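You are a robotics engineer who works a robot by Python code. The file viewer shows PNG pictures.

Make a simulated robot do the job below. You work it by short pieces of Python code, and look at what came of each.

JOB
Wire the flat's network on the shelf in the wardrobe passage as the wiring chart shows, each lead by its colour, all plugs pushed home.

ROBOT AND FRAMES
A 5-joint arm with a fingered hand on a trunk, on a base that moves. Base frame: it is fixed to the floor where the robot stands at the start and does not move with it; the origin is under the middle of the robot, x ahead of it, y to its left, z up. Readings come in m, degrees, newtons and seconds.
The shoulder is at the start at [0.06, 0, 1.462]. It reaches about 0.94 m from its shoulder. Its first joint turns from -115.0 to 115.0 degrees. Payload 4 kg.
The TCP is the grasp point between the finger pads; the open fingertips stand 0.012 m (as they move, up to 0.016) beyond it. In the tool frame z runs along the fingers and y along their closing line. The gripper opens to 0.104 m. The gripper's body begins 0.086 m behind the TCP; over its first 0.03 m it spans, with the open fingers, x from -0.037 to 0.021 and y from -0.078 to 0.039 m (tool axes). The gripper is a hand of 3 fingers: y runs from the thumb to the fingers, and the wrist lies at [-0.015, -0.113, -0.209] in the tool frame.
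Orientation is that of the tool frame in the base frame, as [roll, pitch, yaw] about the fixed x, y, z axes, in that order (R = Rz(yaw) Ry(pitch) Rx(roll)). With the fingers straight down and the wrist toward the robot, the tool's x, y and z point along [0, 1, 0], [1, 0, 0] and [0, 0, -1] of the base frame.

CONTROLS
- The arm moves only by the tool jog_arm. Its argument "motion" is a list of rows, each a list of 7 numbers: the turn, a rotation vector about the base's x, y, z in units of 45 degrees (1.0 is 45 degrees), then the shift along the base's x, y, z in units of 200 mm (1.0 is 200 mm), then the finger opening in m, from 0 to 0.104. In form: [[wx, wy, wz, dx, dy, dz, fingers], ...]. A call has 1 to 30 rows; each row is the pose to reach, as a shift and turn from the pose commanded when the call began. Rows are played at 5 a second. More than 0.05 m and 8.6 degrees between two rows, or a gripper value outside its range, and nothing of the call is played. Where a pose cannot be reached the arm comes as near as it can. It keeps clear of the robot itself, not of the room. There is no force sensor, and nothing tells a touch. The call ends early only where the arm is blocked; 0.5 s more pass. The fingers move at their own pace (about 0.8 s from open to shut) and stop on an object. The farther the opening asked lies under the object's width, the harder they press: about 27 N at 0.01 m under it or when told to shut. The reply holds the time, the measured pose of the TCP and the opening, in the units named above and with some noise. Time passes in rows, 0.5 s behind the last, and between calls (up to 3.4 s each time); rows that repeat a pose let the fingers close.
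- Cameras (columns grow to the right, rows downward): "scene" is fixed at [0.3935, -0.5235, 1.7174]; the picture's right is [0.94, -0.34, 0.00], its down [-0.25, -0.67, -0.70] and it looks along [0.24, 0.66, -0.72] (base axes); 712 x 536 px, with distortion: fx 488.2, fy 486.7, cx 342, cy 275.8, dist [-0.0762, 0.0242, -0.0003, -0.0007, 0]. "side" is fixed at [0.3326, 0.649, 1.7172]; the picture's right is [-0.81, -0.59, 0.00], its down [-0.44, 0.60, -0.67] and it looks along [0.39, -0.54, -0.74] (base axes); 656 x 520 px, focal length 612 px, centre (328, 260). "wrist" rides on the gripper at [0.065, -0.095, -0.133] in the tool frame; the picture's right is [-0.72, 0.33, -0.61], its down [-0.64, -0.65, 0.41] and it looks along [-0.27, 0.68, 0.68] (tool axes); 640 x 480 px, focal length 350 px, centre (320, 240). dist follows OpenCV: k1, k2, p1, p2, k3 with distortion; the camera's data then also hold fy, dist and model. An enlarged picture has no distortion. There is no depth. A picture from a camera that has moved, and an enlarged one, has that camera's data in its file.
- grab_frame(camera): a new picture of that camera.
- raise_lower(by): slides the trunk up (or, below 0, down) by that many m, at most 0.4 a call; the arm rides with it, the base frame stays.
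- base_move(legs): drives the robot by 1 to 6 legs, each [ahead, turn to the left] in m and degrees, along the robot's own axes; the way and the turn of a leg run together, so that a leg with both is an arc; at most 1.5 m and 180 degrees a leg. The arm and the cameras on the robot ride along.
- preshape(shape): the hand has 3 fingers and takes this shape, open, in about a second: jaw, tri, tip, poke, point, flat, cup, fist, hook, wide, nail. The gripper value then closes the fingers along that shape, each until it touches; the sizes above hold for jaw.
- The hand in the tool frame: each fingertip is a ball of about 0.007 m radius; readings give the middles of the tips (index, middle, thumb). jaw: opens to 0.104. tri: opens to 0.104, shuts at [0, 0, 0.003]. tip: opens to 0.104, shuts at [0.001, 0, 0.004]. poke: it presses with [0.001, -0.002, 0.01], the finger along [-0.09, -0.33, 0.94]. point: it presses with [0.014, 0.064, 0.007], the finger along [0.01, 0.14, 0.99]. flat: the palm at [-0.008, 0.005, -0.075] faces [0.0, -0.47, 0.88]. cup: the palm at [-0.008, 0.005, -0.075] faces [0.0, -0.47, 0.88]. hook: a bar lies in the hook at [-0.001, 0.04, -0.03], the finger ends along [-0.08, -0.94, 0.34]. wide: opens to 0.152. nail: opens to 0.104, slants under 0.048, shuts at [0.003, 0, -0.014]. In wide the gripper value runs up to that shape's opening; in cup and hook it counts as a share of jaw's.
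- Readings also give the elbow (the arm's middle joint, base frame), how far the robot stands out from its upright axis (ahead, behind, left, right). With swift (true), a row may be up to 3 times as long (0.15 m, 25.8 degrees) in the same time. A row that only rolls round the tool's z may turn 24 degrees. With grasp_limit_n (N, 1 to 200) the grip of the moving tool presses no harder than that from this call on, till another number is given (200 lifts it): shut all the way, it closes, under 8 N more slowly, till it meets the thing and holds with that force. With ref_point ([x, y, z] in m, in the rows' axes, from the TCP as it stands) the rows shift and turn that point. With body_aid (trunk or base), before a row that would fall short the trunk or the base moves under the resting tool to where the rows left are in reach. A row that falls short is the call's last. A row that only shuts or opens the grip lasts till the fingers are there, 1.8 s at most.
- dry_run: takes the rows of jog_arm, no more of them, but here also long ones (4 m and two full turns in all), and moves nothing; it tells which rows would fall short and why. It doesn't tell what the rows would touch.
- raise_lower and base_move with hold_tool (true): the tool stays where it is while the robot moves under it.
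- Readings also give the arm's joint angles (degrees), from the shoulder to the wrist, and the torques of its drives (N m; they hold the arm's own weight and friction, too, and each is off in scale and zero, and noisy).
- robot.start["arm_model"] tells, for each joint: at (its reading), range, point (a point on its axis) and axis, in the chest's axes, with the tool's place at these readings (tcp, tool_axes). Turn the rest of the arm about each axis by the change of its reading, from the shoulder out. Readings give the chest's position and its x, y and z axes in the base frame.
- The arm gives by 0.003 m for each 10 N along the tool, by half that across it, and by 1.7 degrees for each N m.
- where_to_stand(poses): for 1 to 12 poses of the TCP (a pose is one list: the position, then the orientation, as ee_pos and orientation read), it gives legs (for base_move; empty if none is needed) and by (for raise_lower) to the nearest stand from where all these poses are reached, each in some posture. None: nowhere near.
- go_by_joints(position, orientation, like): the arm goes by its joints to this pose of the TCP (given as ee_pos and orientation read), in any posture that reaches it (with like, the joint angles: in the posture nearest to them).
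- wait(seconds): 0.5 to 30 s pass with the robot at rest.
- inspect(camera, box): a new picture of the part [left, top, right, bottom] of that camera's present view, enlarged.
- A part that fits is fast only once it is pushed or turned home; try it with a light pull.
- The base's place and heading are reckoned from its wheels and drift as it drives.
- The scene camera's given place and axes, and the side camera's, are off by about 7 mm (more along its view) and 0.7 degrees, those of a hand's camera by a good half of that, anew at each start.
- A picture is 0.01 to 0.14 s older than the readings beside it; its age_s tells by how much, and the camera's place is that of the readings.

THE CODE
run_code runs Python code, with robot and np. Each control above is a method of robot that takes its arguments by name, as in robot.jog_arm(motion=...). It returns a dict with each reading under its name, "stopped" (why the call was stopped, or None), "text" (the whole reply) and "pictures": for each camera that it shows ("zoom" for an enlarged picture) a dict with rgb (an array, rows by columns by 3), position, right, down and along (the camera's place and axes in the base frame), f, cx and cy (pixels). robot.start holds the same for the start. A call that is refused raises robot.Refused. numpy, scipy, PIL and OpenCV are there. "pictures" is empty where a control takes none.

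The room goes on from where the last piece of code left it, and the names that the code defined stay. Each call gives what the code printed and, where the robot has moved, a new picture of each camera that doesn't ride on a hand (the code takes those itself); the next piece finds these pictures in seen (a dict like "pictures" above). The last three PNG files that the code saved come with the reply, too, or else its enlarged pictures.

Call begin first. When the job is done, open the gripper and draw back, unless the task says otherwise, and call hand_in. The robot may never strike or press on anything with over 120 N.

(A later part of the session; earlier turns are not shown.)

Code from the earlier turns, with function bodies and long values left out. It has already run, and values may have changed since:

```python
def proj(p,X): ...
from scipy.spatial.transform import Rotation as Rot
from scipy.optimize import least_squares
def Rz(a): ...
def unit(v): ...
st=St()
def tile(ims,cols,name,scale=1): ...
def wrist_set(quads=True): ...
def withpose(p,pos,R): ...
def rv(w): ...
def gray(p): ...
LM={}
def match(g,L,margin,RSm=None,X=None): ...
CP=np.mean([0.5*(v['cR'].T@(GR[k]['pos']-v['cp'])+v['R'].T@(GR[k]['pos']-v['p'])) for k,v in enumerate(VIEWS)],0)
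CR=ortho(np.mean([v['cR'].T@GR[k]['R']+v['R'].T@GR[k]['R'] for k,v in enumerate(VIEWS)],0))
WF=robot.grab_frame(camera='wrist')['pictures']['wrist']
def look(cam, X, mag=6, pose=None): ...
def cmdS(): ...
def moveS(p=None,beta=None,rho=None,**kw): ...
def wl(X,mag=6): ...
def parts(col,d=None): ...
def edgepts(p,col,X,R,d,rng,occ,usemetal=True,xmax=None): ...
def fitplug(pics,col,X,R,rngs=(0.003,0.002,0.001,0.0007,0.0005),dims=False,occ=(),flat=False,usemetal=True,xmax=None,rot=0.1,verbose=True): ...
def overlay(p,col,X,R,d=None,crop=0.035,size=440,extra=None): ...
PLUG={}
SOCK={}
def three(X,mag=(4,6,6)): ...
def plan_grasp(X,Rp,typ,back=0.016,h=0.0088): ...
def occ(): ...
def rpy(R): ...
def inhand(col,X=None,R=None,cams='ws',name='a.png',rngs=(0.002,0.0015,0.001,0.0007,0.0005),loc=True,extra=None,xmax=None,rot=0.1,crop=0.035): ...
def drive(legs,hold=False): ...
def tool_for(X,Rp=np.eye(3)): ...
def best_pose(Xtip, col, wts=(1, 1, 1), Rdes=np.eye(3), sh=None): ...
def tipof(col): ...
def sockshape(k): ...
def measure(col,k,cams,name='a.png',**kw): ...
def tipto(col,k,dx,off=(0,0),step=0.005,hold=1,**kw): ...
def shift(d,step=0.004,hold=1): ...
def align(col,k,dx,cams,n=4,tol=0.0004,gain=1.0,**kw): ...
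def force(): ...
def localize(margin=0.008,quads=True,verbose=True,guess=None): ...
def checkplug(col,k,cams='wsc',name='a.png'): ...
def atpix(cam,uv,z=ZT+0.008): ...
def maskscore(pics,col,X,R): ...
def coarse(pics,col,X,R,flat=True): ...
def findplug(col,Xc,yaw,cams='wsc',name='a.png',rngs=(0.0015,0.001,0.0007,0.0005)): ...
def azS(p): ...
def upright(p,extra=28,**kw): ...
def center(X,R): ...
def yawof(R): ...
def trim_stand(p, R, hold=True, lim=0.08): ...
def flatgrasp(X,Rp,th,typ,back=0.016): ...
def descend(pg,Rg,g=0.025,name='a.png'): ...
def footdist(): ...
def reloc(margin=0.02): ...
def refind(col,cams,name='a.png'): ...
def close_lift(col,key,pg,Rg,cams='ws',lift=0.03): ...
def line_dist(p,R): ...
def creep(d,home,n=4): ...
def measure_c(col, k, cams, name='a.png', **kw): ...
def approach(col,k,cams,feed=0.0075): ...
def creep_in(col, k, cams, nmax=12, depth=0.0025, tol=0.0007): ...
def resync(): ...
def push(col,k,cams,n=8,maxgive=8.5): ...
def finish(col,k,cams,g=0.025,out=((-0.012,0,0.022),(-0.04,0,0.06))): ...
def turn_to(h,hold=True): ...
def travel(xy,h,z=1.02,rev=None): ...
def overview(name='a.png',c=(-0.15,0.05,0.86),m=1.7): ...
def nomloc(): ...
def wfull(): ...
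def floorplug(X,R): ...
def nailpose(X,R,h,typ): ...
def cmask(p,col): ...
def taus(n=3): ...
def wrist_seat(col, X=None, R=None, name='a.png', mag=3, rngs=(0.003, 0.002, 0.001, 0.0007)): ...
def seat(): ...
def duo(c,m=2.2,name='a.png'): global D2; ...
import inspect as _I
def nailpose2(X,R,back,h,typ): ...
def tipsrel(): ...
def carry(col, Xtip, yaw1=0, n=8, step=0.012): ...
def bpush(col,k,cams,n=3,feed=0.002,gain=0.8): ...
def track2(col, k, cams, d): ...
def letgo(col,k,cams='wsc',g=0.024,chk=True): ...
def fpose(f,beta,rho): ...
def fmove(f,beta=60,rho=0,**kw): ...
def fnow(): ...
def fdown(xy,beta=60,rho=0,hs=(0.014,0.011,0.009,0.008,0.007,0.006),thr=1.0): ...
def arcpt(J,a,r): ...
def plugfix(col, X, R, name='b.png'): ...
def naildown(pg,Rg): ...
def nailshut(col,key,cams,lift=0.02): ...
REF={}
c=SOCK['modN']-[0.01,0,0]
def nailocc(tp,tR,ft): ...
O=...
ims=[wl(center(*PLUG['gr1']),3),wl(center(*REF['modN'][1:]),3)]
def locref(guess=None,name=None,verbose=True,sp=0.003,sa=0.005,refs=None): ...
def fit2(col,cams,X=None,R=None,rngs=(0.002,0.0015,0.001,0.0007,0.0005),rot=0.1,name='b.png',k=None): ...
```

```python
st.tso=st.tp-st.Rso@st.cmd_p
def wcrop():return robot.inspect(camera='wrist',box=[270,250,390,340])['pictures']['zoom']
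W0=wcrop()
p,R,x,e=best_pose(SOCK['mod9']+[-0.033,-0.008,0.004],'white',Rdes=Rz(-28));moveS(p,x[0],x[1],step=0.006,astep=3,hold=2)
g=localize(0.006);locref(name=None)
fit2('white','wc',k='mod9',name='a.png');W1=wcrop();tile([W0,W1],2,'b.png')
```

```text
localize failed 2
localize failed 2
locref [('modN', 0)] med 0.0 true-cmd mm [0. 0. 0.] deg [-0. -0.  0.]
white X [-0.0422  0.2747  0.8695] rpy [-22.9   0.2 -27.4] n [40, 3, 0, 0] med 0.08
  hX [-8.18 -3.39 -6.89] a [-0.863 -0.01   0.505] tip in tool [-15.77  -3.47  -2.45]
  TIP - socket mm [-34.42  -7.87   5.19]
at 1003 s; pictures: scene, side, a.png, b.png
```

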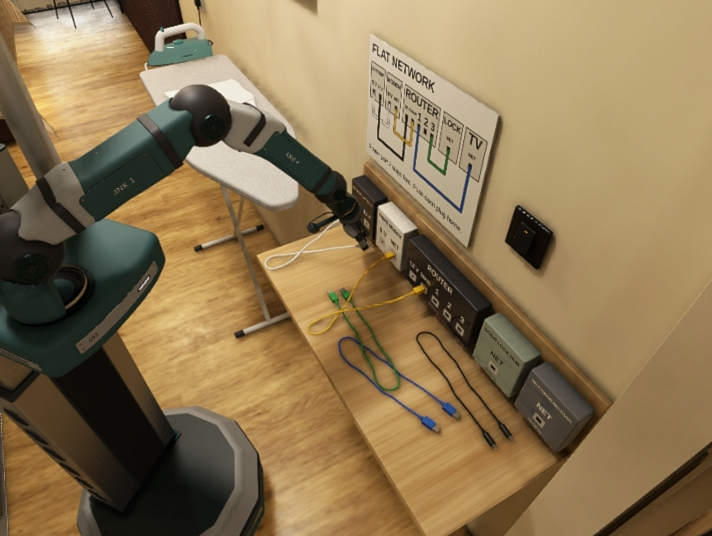

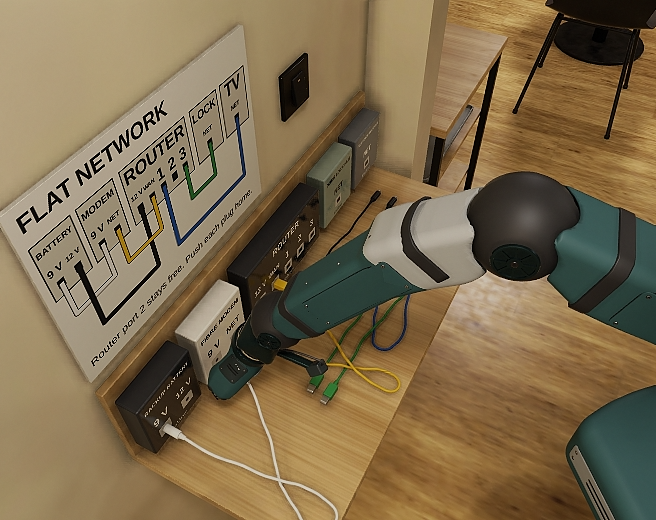

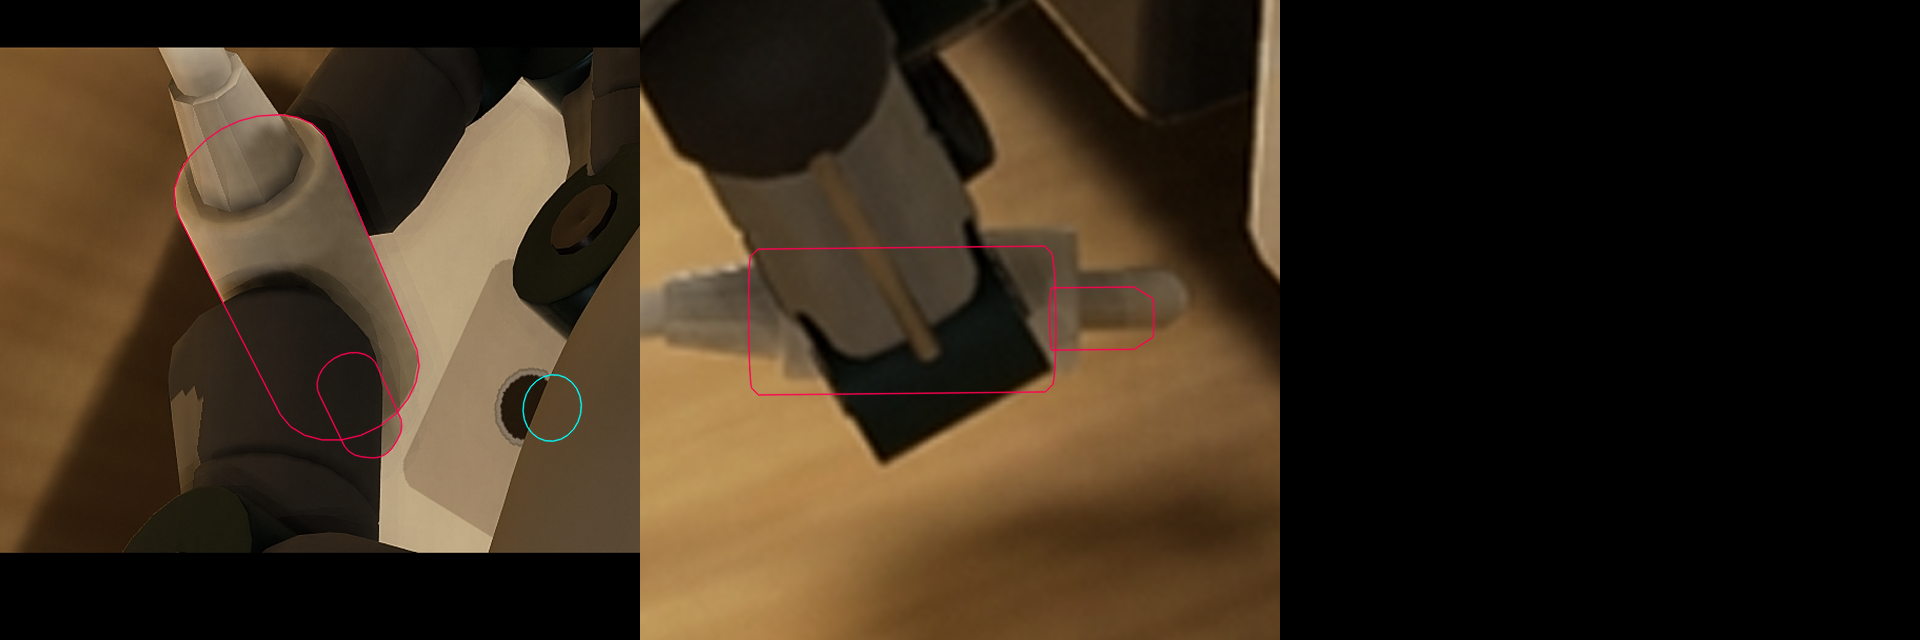

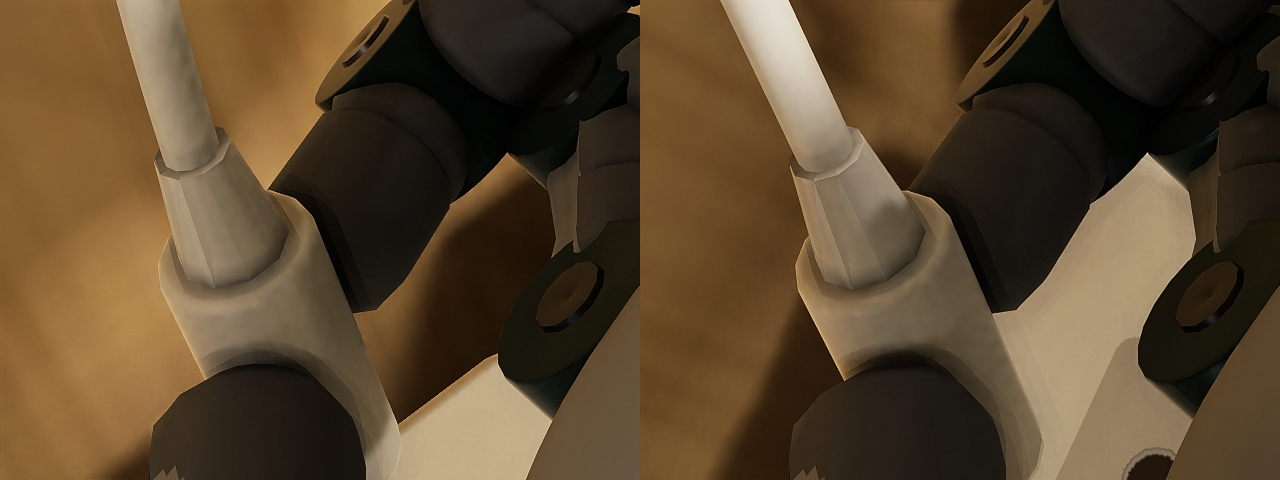

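```python
REF['bat9']=('white',np.array([-0.0001,0.4138,0.8644]),Rot.from_euler('xyz',[0,-2.5,-1.4],degrees=True).as_matrix())
def locref(guess=None,name=None,verbose=True,sp=0.003,sa=0.004,refs=None,margin=0.007):
    p,R=cmdS() if guess is None else guess
    p0,R0=p+R@CP,R@CR;W0=withpose(WF,p0,R0);Z=[]
    ims=wrist_set(False)+[robot.inspect(camera='wrist',box=b)['pictures']['zoom'] for b in [[0,0,320,240],[320,0,640,240],[0,240,320,480],[320,240,640,480]]]
    for w in ims:gray(w)
    g=dict(ims=ims,pos=p0,R=R0)
    M=[(L['X'],m[0],m[2],n) for n,L in LM.items() for m in [match(g,L,margin)] if m and m[1]>0.85]
    for k,(col,X,Rp) in REF.items():
        if refs is not None and k not in refs:continue
        c=center(X,Rp);d=(c-p0)@R0
        if d[2]<0.05:continue
        uv=proj(W0,c)
        if -15<uv[0]<655 and -15<uv[1]<495 and not(uv[0]>360 and uv[1]>160 and uv[1]<420):Z.append((k,col,X,Rp,look('wrist',c,3,(p0,R0))))
    x=np.zeros(6)
    for rng in (0,0.004,0.003,0.002,0.0015,0.001,0.0007,0.0005,0.0004):
        pos,Rc=p0+x[:3],R0@rv(x[3:]);tR=Rc@CR.T;oc=nailocc(pos-tR@CP,tR,st.r['fingertips']);E=[]
        if len(M)>=2 and rng>0.0016:continue
        for k,col,X,Rp,im in (Z if rng else []):
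            q=withpose(im,pos,Rc)
            for kk,a,b,s,N,uv,pxmm in edgepts(q,col,X,Rp,None,rng,oc,usemetal=(k not in SOCK) and rng<0.0008):
                Ps=parts(col)[kk]
                if len(a)>8:E.append((im,(Ps[a]*(1-s)+Ps[b]*s)@Rp.T+X,N,uv,pxmm,k))
        w=10 if (rng>0.0012 or rng==0) else 1
        def f(x):
            pos,Rc=p0+x[:3],R0@rv(x[3:]);r=[((proj(withpose(im,pos,Rc),P)-uv)*N).sum(1)/max(pxmm*(0.2 if k in SOCK else 0.4),0.5) for im,P,N,uv,pxmm,k in E]
            for X,xs,fw,n in M:
                d=(X-pos)@Rc;r+=[(d[:2]/d[2]-xs)*350/0.3]*12
            return np.concatenate(r+[x[:3]/sp*2]+[x[3:]/sa*w]*9)
        s=least_squares(f,x,loss='cauchy' if rng else 'linear',f_scale=max(1.5,rng*2000),x_scale=np.r_[[0.001]*3,[0.005]*3]);x=s.x
    pos,Rc=p0+x[:3],R0@rv(x[3:]);st.tR=Rc@CR.T;st.tp=pos-st.tR@CP;st.wpose=(pos,Rc)
    if verbose:print('locref',[m[3] for m in M],[(e[5],len(e[1])) for e in E],'med',np.median(abs(s.fun)).round(2),'true-cmd mm',((st.tp-cmdS()[0])*1000).round(2),'deg',np.degrees(Rot.from_matrix(st.tR@cmdS()[1].T).as_rotvec()).round(2))
    if name and Z:tile([overlay(withpose(im,pos,Rc),col,X,Rp) for k,col,X,Rp,im in Z],3,name)
    return True if len(M)+len(E)>=2 else None
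st.hX=np.array([-8.89,-2.35,-5.46])/1000
locref(name='b.png')
fit2('white','wc',k='mod9',name='a.png',rngs=(0.003,0.002,0.0015,0.001,0.0007,0.0005))
```

```text
locref ['t_bat9', 'H_bat'] [('bat9', 83)] med 0.42 true-cmd mm [0.57 1.28 1.76] deg [-0.09 -0.04  0.02]
white X [-0.0412  0.2761  0.8703] rpy [-22.9   1.4 -27.2] n [41, 2, 3, 24] med 0.49
  hX [-8.14 -2.73 -6.  ] a [-0.853  0.001  0.521] tip in tool [-15.65  -2.73  -1.42]
  TIP - socket mm [-33.34  -6.47   5.8 ]
at 1003 s; pictures: b.png, a.png
```

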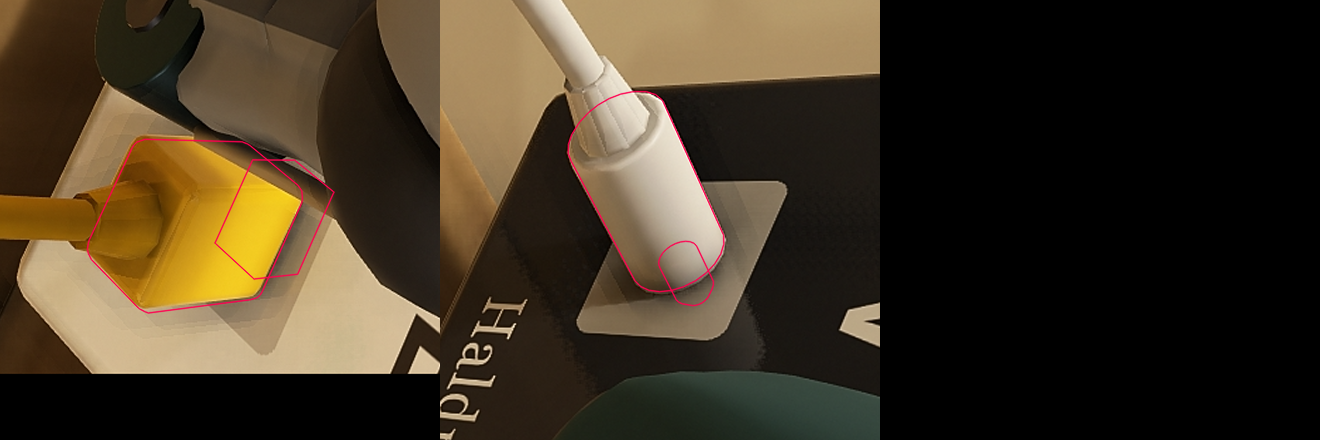

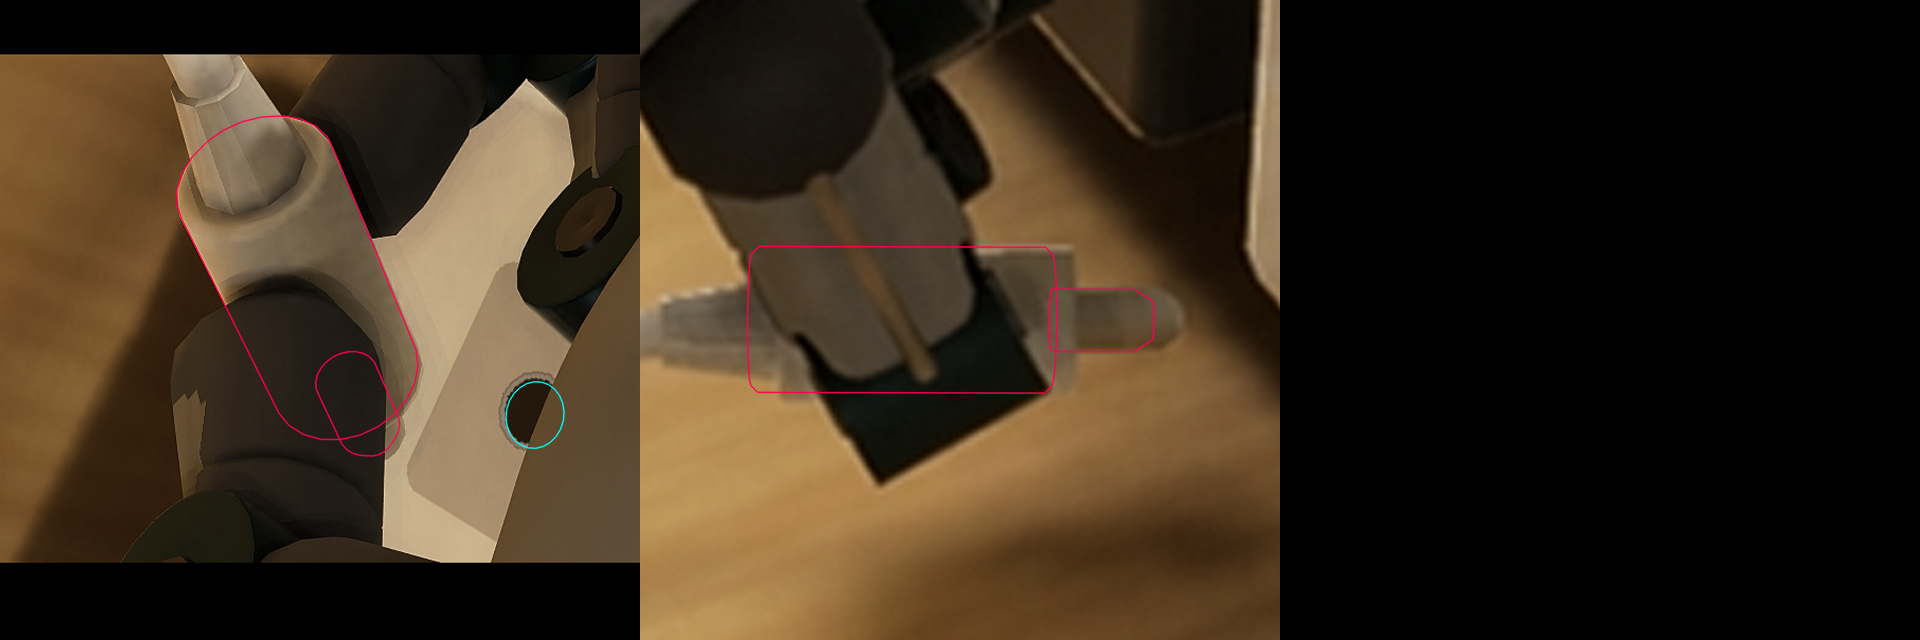

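```python
def nailocc(tp,tR,ft):
    ft=np.array(ft);i,t=ft[0],ft[2];W=lambda x:tp+tR@x
    return [(W(i+[0,0.002,0]),W(i+[0.001,0.018,-0.008]),0.0075),(W(t+[0,-0.002,0]),W(t+[0,-0.018,-0.006]),0.0085),(W(t+[0,-0.018,-0.008]),W(t+[0,-0.03,-0.035]),0.009)]
locref(name='b.png')
X=st.tp+st.tR@st.hX;R=st.tR@st.hR;X=X+unit(X-st.wpose[0])*0.0024
fit2('white','wc',X,R,k='mod9',name='a.png',rngs=(0.001,0.001,0.0007,0.0005,0.0005))
tipsrel()
```

```text
locref ['t_bat9', 'H_bat'] [('modN', 92), ('bat9', 71)] med 0.44 true-cmd mm [0.51 1.09 2.15] deg [-0.2  -0.03  0.04]
white X [-0.0395  0.2756  0.87  ] rpy [-23.   -1.4 -28.3] n [40, 7, 8, 23] med 0.58
  hX [-9.38 -2.05 -4.82] a [-0.871 -0.036  0.489] tip in tool [-17.05  -2.37  -0.51]
  TIP - socket mm [-31.79  -7.12   5.97]
  tips in plug frame [[-15.1, 10.3, 2.8], [-14.3, -11.8, 3.3]] theta 29.3
at 1003 s; pictures: b.png, a.png
```

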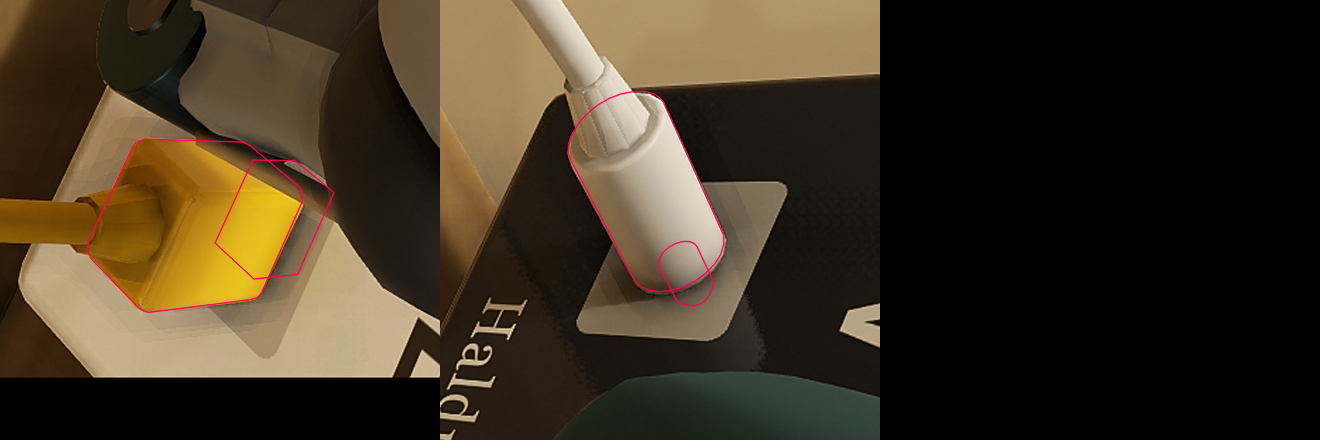

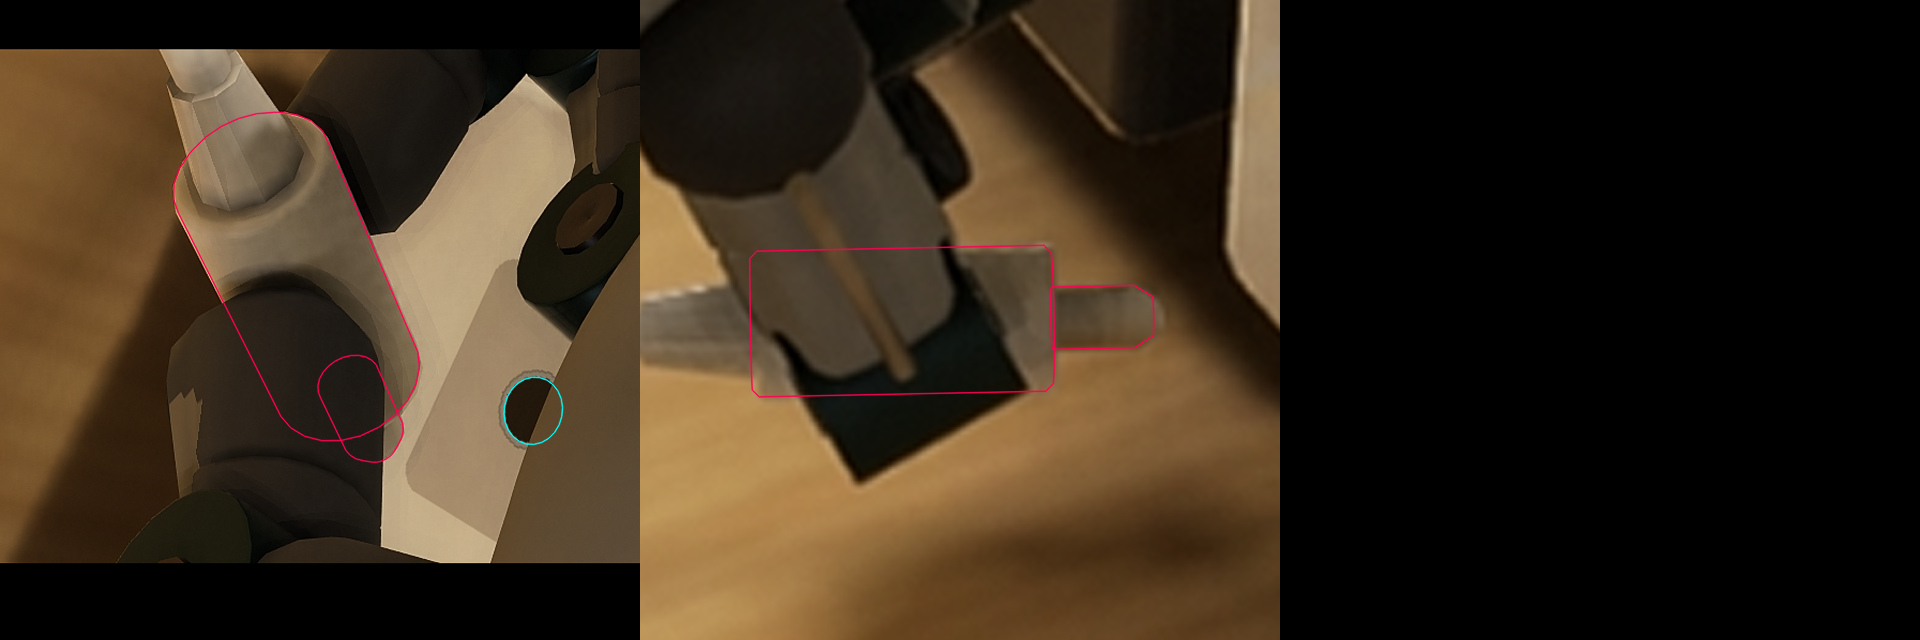

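```python
a=unit(np.array([-0.866,-0.025,0.5]));b=unit(np.cross([0.5,0,0.866],a));b=b if b[1]>0 else -b
st.hR=np.array([a,b,np.cross(a,b)]).T;st.hX=np.array([-17.0,-2.35,-0.6])/1000-a*0.0088
def blind(col,k,name='a.png',guess=None,anch=True,show_=True):
    if locref(guess=guess,verbose=show_) is None:raise Exception('lost')
    st.pX=st.tp+st.tR@st.hX;st.pR=st.tR@st.hR;give=(cmdS()[0]-st.tp)*1000
    if anch:st.tso=st.tp-st.Rso@st.cmd_p;st.dR=st.tR@cmdS()[1].T
    print('  TIP - socket mm',((tipof(col)-SOCK[k])*1000).round(2),'rpy',rpy(st.pR),'give',give.round(1),'tau',st.tau[[0,1,3,5]])
    if name:
        c=st.pX-st.pR[:,0]*0.01;tile([overlay(p,col,st.pX,st.pR,extra=sockshape(k),crop=0.03,size=600) for p in [wl(c,4),look('scene',c)]],2,name)
st.tso=st.tp-st.Rso@st.cmd_p;st.dR=np.eye(3)
tipto('white','mod9',-0.02);blind('white','mod9',None)
tipto('white','mod9',-0.010);blind('white','mod9',None)
tipto('white','mod9',-0.006);blind('white','mod9');W2=wcrop();tile([W1,W2],2,'b.png')
```

```text
plan beta,rho [ 67.1 -99.9] plug rpy [-37.4  -0.   -0. ] D 0.612
locref [] [('modN', 115)] med 0.25 true-cmd mm [ 1.13 -0.23 -2.97] deg [-0.05 -0.02 -0.  ]
Traceback (most recent call last):
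  File "code141", line 11, in <module>
    tipto('white','mod9',-0.02);blind('white','mod9',None)
                                ~~~~~^^^^^^^^^^^^^^^^^^^^^
  File "code141", line 4, in blind
    if locref(guess=guess,verbose=show_) is None:raise Exception('lost')
                                                 ^^^^^^^^^^^^^^^^^^^^^^^
Exception: lost
at 1005 s; pictures: scene, side, 2235_zoom.png, 2236_zoom.png, 2237_zoom.png
```

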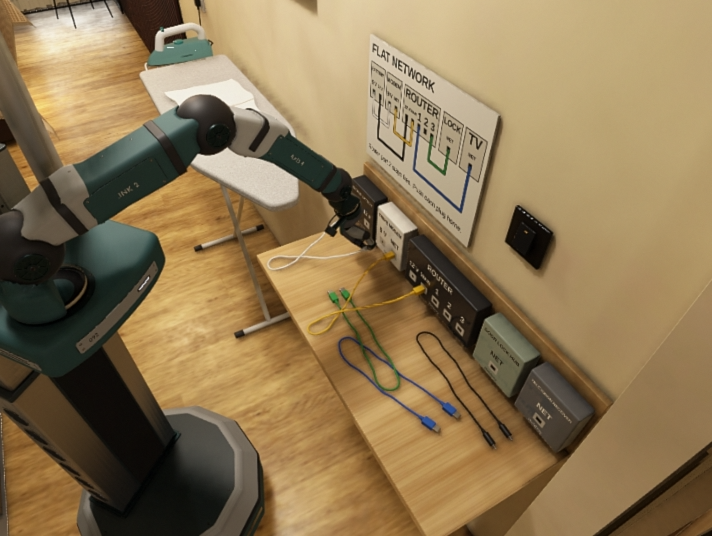

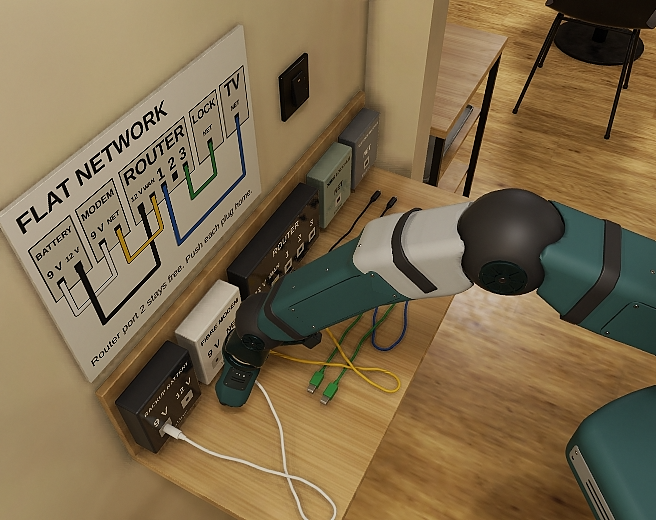

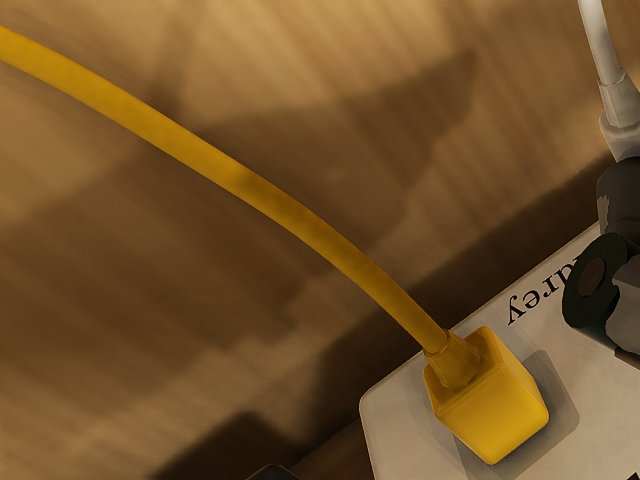

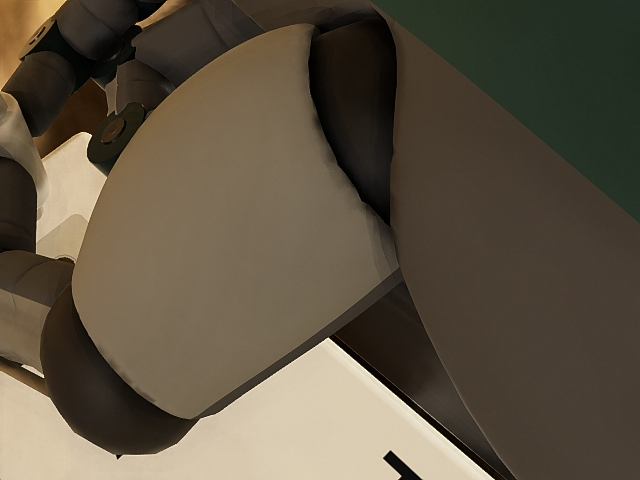

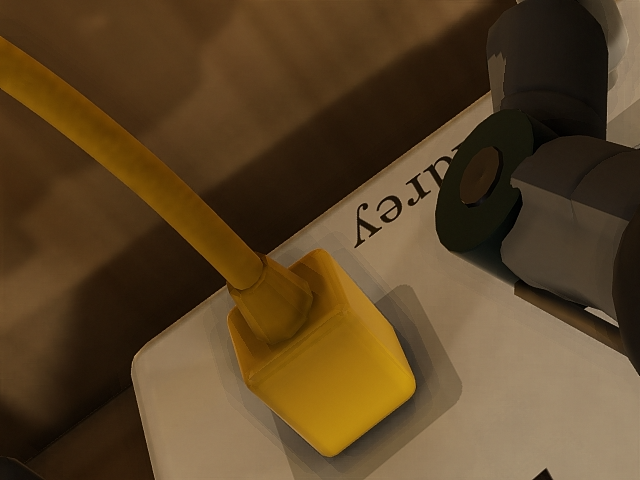

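```python
def locref(guess=None,name=None,verbose=True,sp=0.003,sa=0.004,refs=None,margin=0.007,held=None,hcams='c'):
    p,R=cmdS() if guess is None else guess
    p0,R0=p+R@CP,R@CR;W0=withpose(WF,p0,R0);Z=[]
    ims=wrist_set(False)+[robot.inspect(camera='wrist',box=b)['pictures']['zoom'] for b in [[0,0,320,240],[320,0,640,240],[0,240,320,480]]]
    for w in ims:gray(w)
    g=dict(ims=ims,pos=p0,R=R0)
    M=[(L['X'],m[0],m[2],n) for n,L in LM.items() for m in [match(g,L,margin)] if m and m[1]>0.85]
    for k,(col,X,Rp) in REF.items():
        if refs is not None and k not in refs:continue
        c=center(X,Rp) if k in SOCK else X;d=(c-p0)@R0
        if d[2]<0.05:continue
        uv=proj(W0,c)
        if -5<uv[0]<655 and -15<uv[1]<495 and not(uv[0]>360 and uv[1]>160 and uv[1]<420):Z.append((k,col,X,Rp,look('wrist',c,3,(p0,R0))))
    HP=[look({'s':'side','c':'scene'}[x],p+R@st.hX) for x in hcams] if held else []
    x=np.zeros(6)
    for rng in (0,0.004,0.003,0.002,0.0015,0.001,0.0007,0.0005,0.0004):
        pos,Rc=p0+x[:3],R0@rv(x[3:]);tR=Rc@CR.T;tp=pos-tR@CP;oc=nailocc(tp,tR,st.r['fingertips']);E=[];EH=[]
        if len(M)>=2 and rng>0.0016:continue
        for k,col,X,Rp,im in (Z if rng else []):
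            q=withpose(im,pos,Rc)
            for kk,a,b,s,N,uv,pxmm in edgepts(q,col,X,Rp,None,rng,oc,usemetal=(k not in SOCK) and rng<0.0008):
                Ps=parts(col)[kk]
                if len(a)>8:E.append((im,(Ps[a]*(1-s)+Ps[b]*s)@Rp.T+X,N,uv,pxmm,k))
        for q in (HP if 0<rng<0.0016 else []):
            for kk,a,b,s,N,uv,pxmm in edgepts(q,held,tp+tR@st.hX,tR@st.hR,None,rng,oc,xmax=-0.0003):
                Ps=parts(held)[kk]
                if len(a)>3:EH.append((q,(Ps[a]*(1-s)+Ps[b]*s)@st.hR.T+st.hX,N,uv,pxmm))
        w=10 if (rng>0.0012 or rng==0) else 1
        def f(x):
            pos,Rc=p0+x[:3],R0@rv(x[3:]);r=[((proj(withpose(im,pos,Rc),P)-uv)*N).sum(1)/max(pxmm*(0.2 if k in SOCK else 0.4),0.5) for im,P,N,uv,pxmm,k in E]
            tR=Rc@CR.T;tp=pos-tR@CP
            r+=[((proj(q,P@tR.T+tp)-uv)*N).sum(1)/(pxmm*0.3) for q,P,N,uv,pxmm in EH]
            for X,xs,fw,n in M:
                d=(X-pos)@Rc;r+=[(d[:2]/d[2]-xs)*350/0.3]*12
            return np.concatenate(r+[x[:3]/sp*2]+[x[3:]/sa*w]*9)
        s=least_squares(f,x,loss='cauchy' if rng else 'linear',f_scale=max(1.5,rng*2000),x_scale=np.r_[[0.001]*3,[0.005]*3]);x=s.x
    pos,Rc=p0+x[:3],R0@rv(x[3:]);st.tR=Rc@CR.T;st.tp=pos-st.tR@CP;st.wpose=(pos,Rc)
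    if verbose:print('locref',[m[3] for m in M],[(e[5],len(e[1])) for e in E],[len(e[1]) for e in EH],'med',np.median(abs(s.fun)).round(2),'true-cmd mm',((st.tp-cmdS()[0])*1000).round(2),'deg',np.degrees(Rot.from_matrix(st.tR@cmdS()[1].T).as_rotvec()).round(2))
    if name and Z:tile([overlay(withpose(im,pos,Rc),col,X,Rp) for k,col,X,Rp,im in Z],3,name)
    return True if len(M)+len(E)>=1 else None
def blind(col,k,name='a.png',guess=None,anch=True,show_=True):
    if locref(guess=guess,verbose=show_,held=col) is None:raise Exception('lost')
    st.pX=st.tp+st.tR@st.hX;st.pR=st.tR@st.hR;give=(cmdS()[0]-st.tp)*1000
    if anch:st.tso=st.tp-st.Rso@st.cmd_p;st.dR=st.tR@cmdS()[1].T
    print('  TIP - socket mm',((tipof(col)-SOCK[k])*1000).round(2),'rpy',rpy(st.pR),'give',give.round(1),'tau',st.tau[[0,1,3,5]])
    if name:
        c=st.pX-st.pR[:,0]*0.004;tile([overlay(p,col,st.pX,st.pR,extra=sockshape(k),crop=0.035,size=640) for p in [wl(c,3.5),look('scene',c)]],2,name)
locref(name='b.png')
blind('white','mod9')
```

```text
locref [] [('gr1', 12), ('gr1', 41), ('modN', 110)] [] med 0.18 true-cmd mm [ 0.48 -0.08 -2.48] deg [-0.06  0.07 -0.03]
locref [] [('gr1', 16), ('gr1', 39), ('modN', 108)] [17, 5] med 0.19 true-cmd mm [ 0.46 -0.07 -2.46] deg [-0.04  0.07 -0.03]
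  TIP - socket mm [-19.52  -0.07  -2.48] rpy [-37.5   0.1  -0. ] give [-0.5  0.1  2.5] tau [  0.52 -18.05  -4.55  -0.31]
at 1005 s; pictures: b.png, a.png
```

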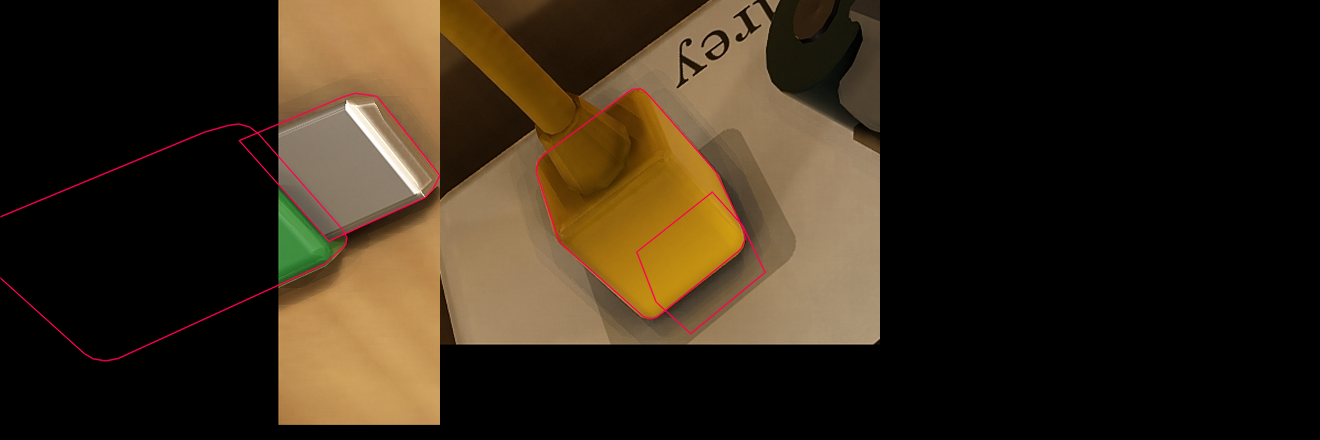

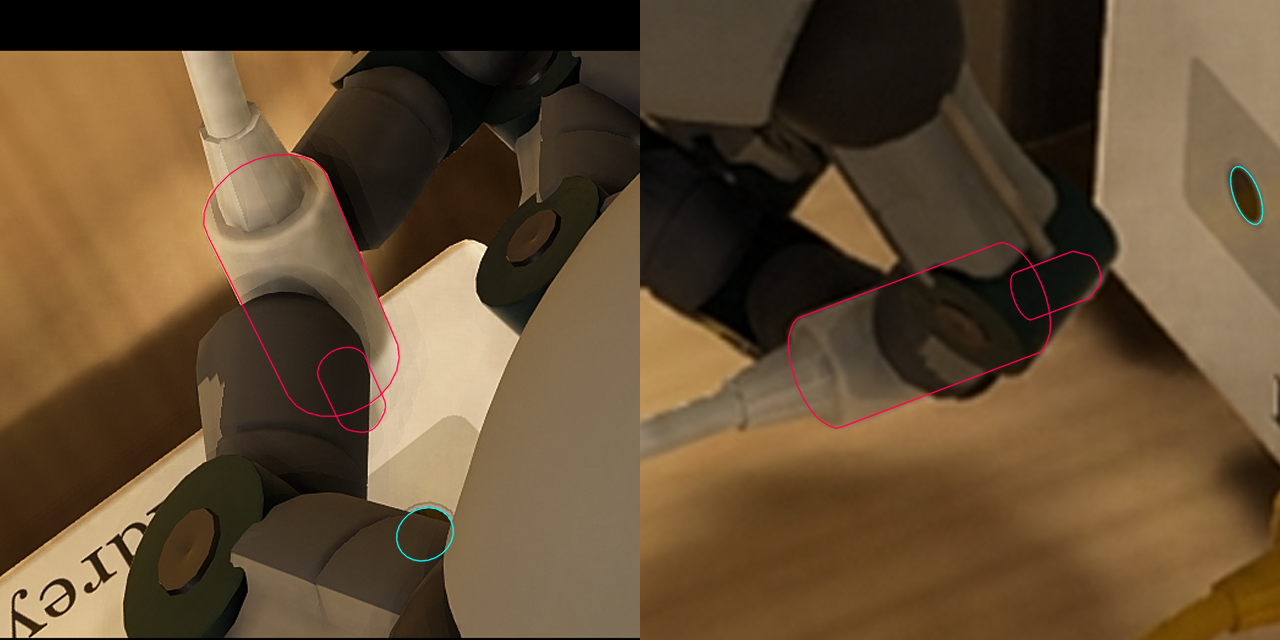

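```python
tipto('white','mod9',-0.011);blind('white','mod9',None)
def bcreep(col,k,nmax=10,depth=0.0025,tol=0.0006):
    for i in range(nmax):
        e=tipof(col)-SOCK[k]
        if e[0]>depth:return True
        ok=np.abs(e[1:]).max()<tol
        if e[0]<-0.003:dx=min(0.003,-0.002-e[0])
        elif ok or e[0]>0.0008:dx=0.002
        else:dx=min(0,-0.0016-e[0])
        gn=0.7 if e[0]<0.0008 else 0.5
        tp,tR=st.tp.copy(),st.tR.copy();d=np.array([dx,-gn*e[1],-gn*e[2]]);shift(d,step=0.002)
        blind(col,k,None,guess=(tp+d*0.8,cmdS()[1]),anch=False,show_=False)
        if (cmdS()[0]-st.tp)[0]>0.0035:print('resisting');return False
    return False
print(bcreep('white','mod9',depth=-0.003))
blind('white','mod9',anch=False);W2=wcrop();tile([W1,W2],2,'b.png')
```

```text
plan beta,rho [  67. -100.] plug rpy [-37.5  -0.   -0. ] D 0.619
locref [] [('modN', 112)] [21, 4] med 0.26 true-cmd mm [-0.43 -0.66  0.91] deg [-0.02  0.02 -0.03]
  TIP - socket mm [-11.44  -0.66   0.92] rpy [-37.5  -0.    0. ] give [ 0.4  0.7 -0.9] tau [ -0.17 -17.65  -4.27  -0.43]
  TIP - socket mm [-8.59 -0.18  0.09] rpy [-37.5  -0.1   0. ] give [ 0.1 -0.   0.2] tau [ -0.49 -18.31  -5.06  -0.27]
  TIP - socket mm [-5.27 -0.1   0.25] rpy [-37.5  -0.1   0. ] give [-0.2  0.  -0. ] tau [ -0.48 -18.39  -4.57  -0.4 ]
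  TIP - socket mm [-0.92  0.41 -1.17] rpy [-37.5  -0.1   0. ] give [-1.5 -0.4  1.2] tau [ -0.31 -17.13  -5.14  -0.18]
True
locref [] [('modN', 119)] [21, 4] med 0.29 true-cmd mm [ 1.51  0.41 -1.22] deg [-0.07 -0.03  0.06]
  TIP - socket mm [-0.94  0.41 -1.17] rpy [-37.5  -0.1   0. ] give [-1.5 -0.4  1.2] tau [ -0.31 -17.13  -5.14  -0.18]
at 1009 s; pictures: scene, side, a.png, b.png
```

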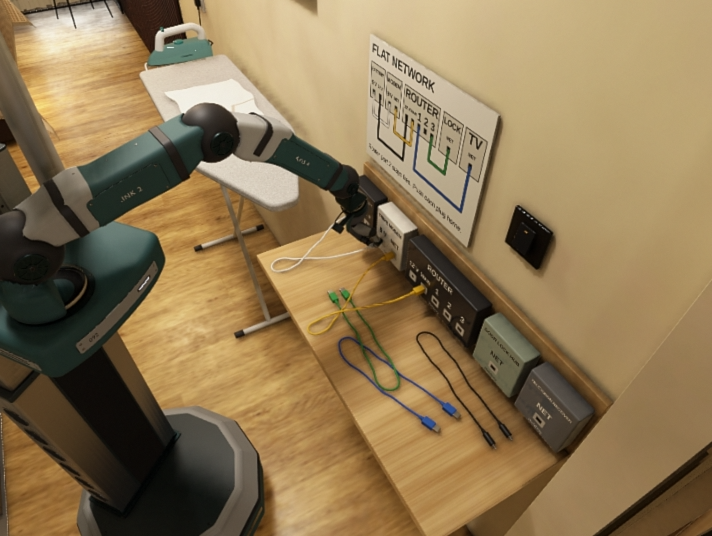

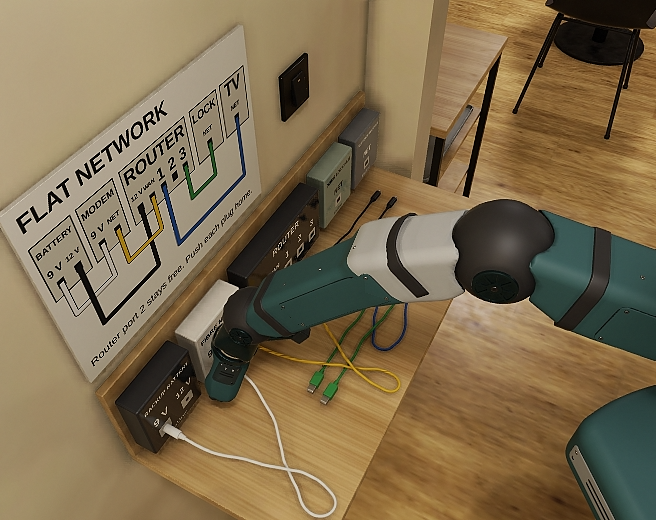

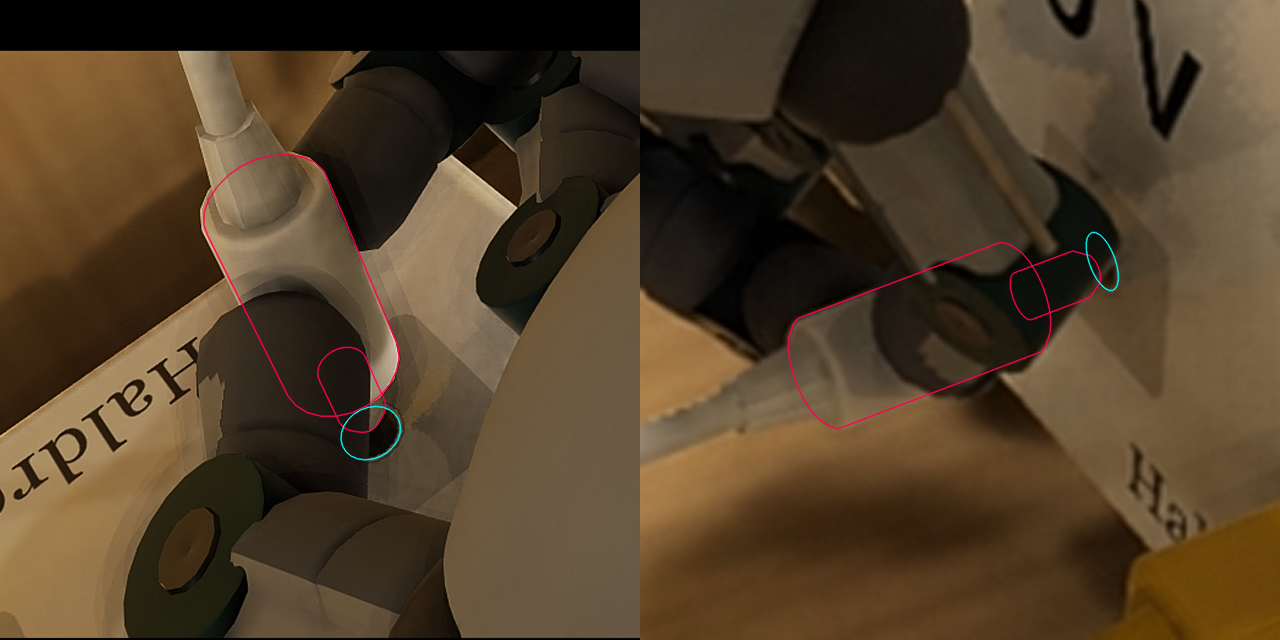

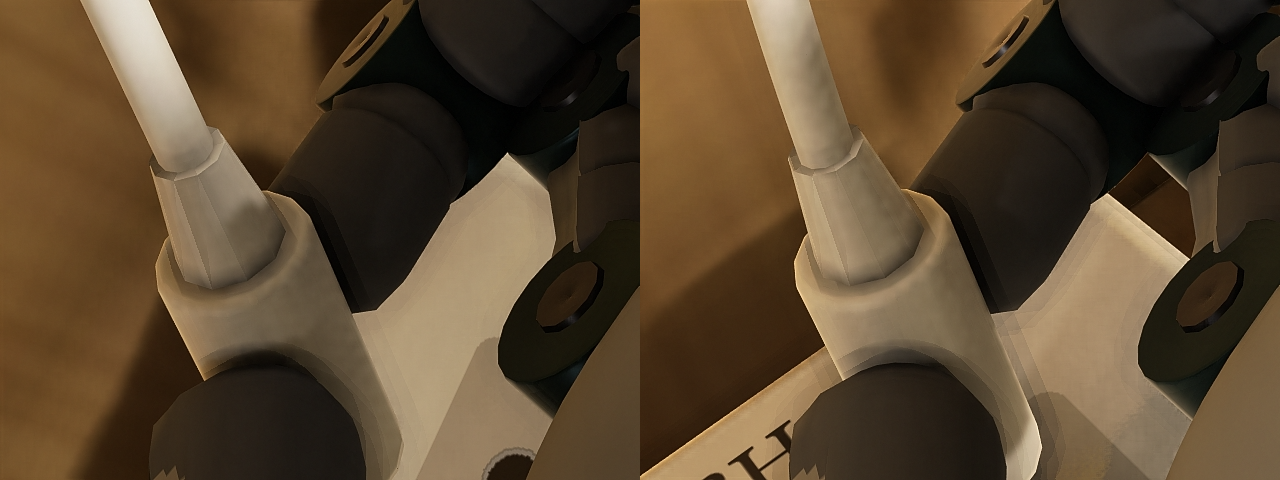

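```python
a=unit(np.array([-0.871,-0.034,0.489]));b=unit(np.cross([0.5,0,0.866],a));b=b if b[1]>0 else -b
st.hR=np.array([a,b,np.cross(a,b)]).T;st.hX=np.array([-17.05,-2.37,-0.55])/1000-a*0.0088
print(bcreep('white','mod9',depth=0.003))
blind('white','mod9',anch=False);W2=wcrop();tile([W1,W2],2,'b.png')
```

```text
TIP - socket mm [-1.25 -0.12  0.17] rpy [-37.5  -0.9  -0. ] give [-1.8 -0.2  0.7] tau [  0.05 -18.38  -4.46  -0.28]
  TIP - socket mm [0.06 0.3  0.76] rpy [-37.5  -0.9  -0. ] give [-1.1 -0.5 -0. ] tau [ -0.05 -18.25  -4.95  -0.34]
  TIP - socket mm [-0.61  0.6   0.49] rpy [-37.5  -0.9  -0. ] give [-2.1 -1.1 -0.3] tau [ -0.45 -17.94  -4.72  -0.27]
  TIP - socket mm [-2.42 -0.55 -0.13] rpy [-37.5  -0.9  -0. ] give [-1.3 -0.3 -0. ] tau [ -0.11 -18.11  -4.74  -0.35]
  TIP - socket mm [-0.73 -0.92 -0.16] rpy [-37.5  -0.9  -0.1] give [-1.   0.4  0.1] tau [ -0.35 -18.07  -4.8   -0.4 ]
  TIP - socket mm [-1.92 -0.27  0.71] rpy [-37.5  -0.9  -0. ] give [-0.6  0.4 -0.6] tau [ -0.39 -18.    -5.39  -0.26]
  TIP - socket mm [-2.57  0.28  0.13] rpy [-37.5  -0.9   0. ] give [ 0.   0.1 -0.6] tau [  0.15 -17.98  -4.55  -0.31]
  TIP - socket mm [-0.01 -0.22 -0.23] rpy [-37.6  -1.    0. ] give [-0.6  0.4 -0.3] tau [  0.73 -17.9   -5.34  -0.32]
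  TIP - socket mm [ 0.89  0.08 -0.5 ] rpy [-37.5  -1.    0. ] give [0.6 0.2 0.1] tau [  0.38 -18.41  -4.97  -0.79]
  TIP - socket mm [2.62 0.28 0.55] rpy [-37.5  -1.   -0.1] give [ 0.8 -0.  -0.6] tau [  0.26 -19.19  -5.79  -1.17]
False
locref [] [('modN', 113)] [23] med 0.31 true-cmd mm [-0.84  0.04  0.68] deg [-0.05 -0.01  0.02]
  TIP - socket mm [2.61 0.29 0.58] rpy [-37.5  -0.9  -0.1] give [ 0.8 -0.  -0.7] tau [  0.26 -19.19  -5.79  -1.17]
at 1015 s; pictures: scene, side, a.png, b.png
```

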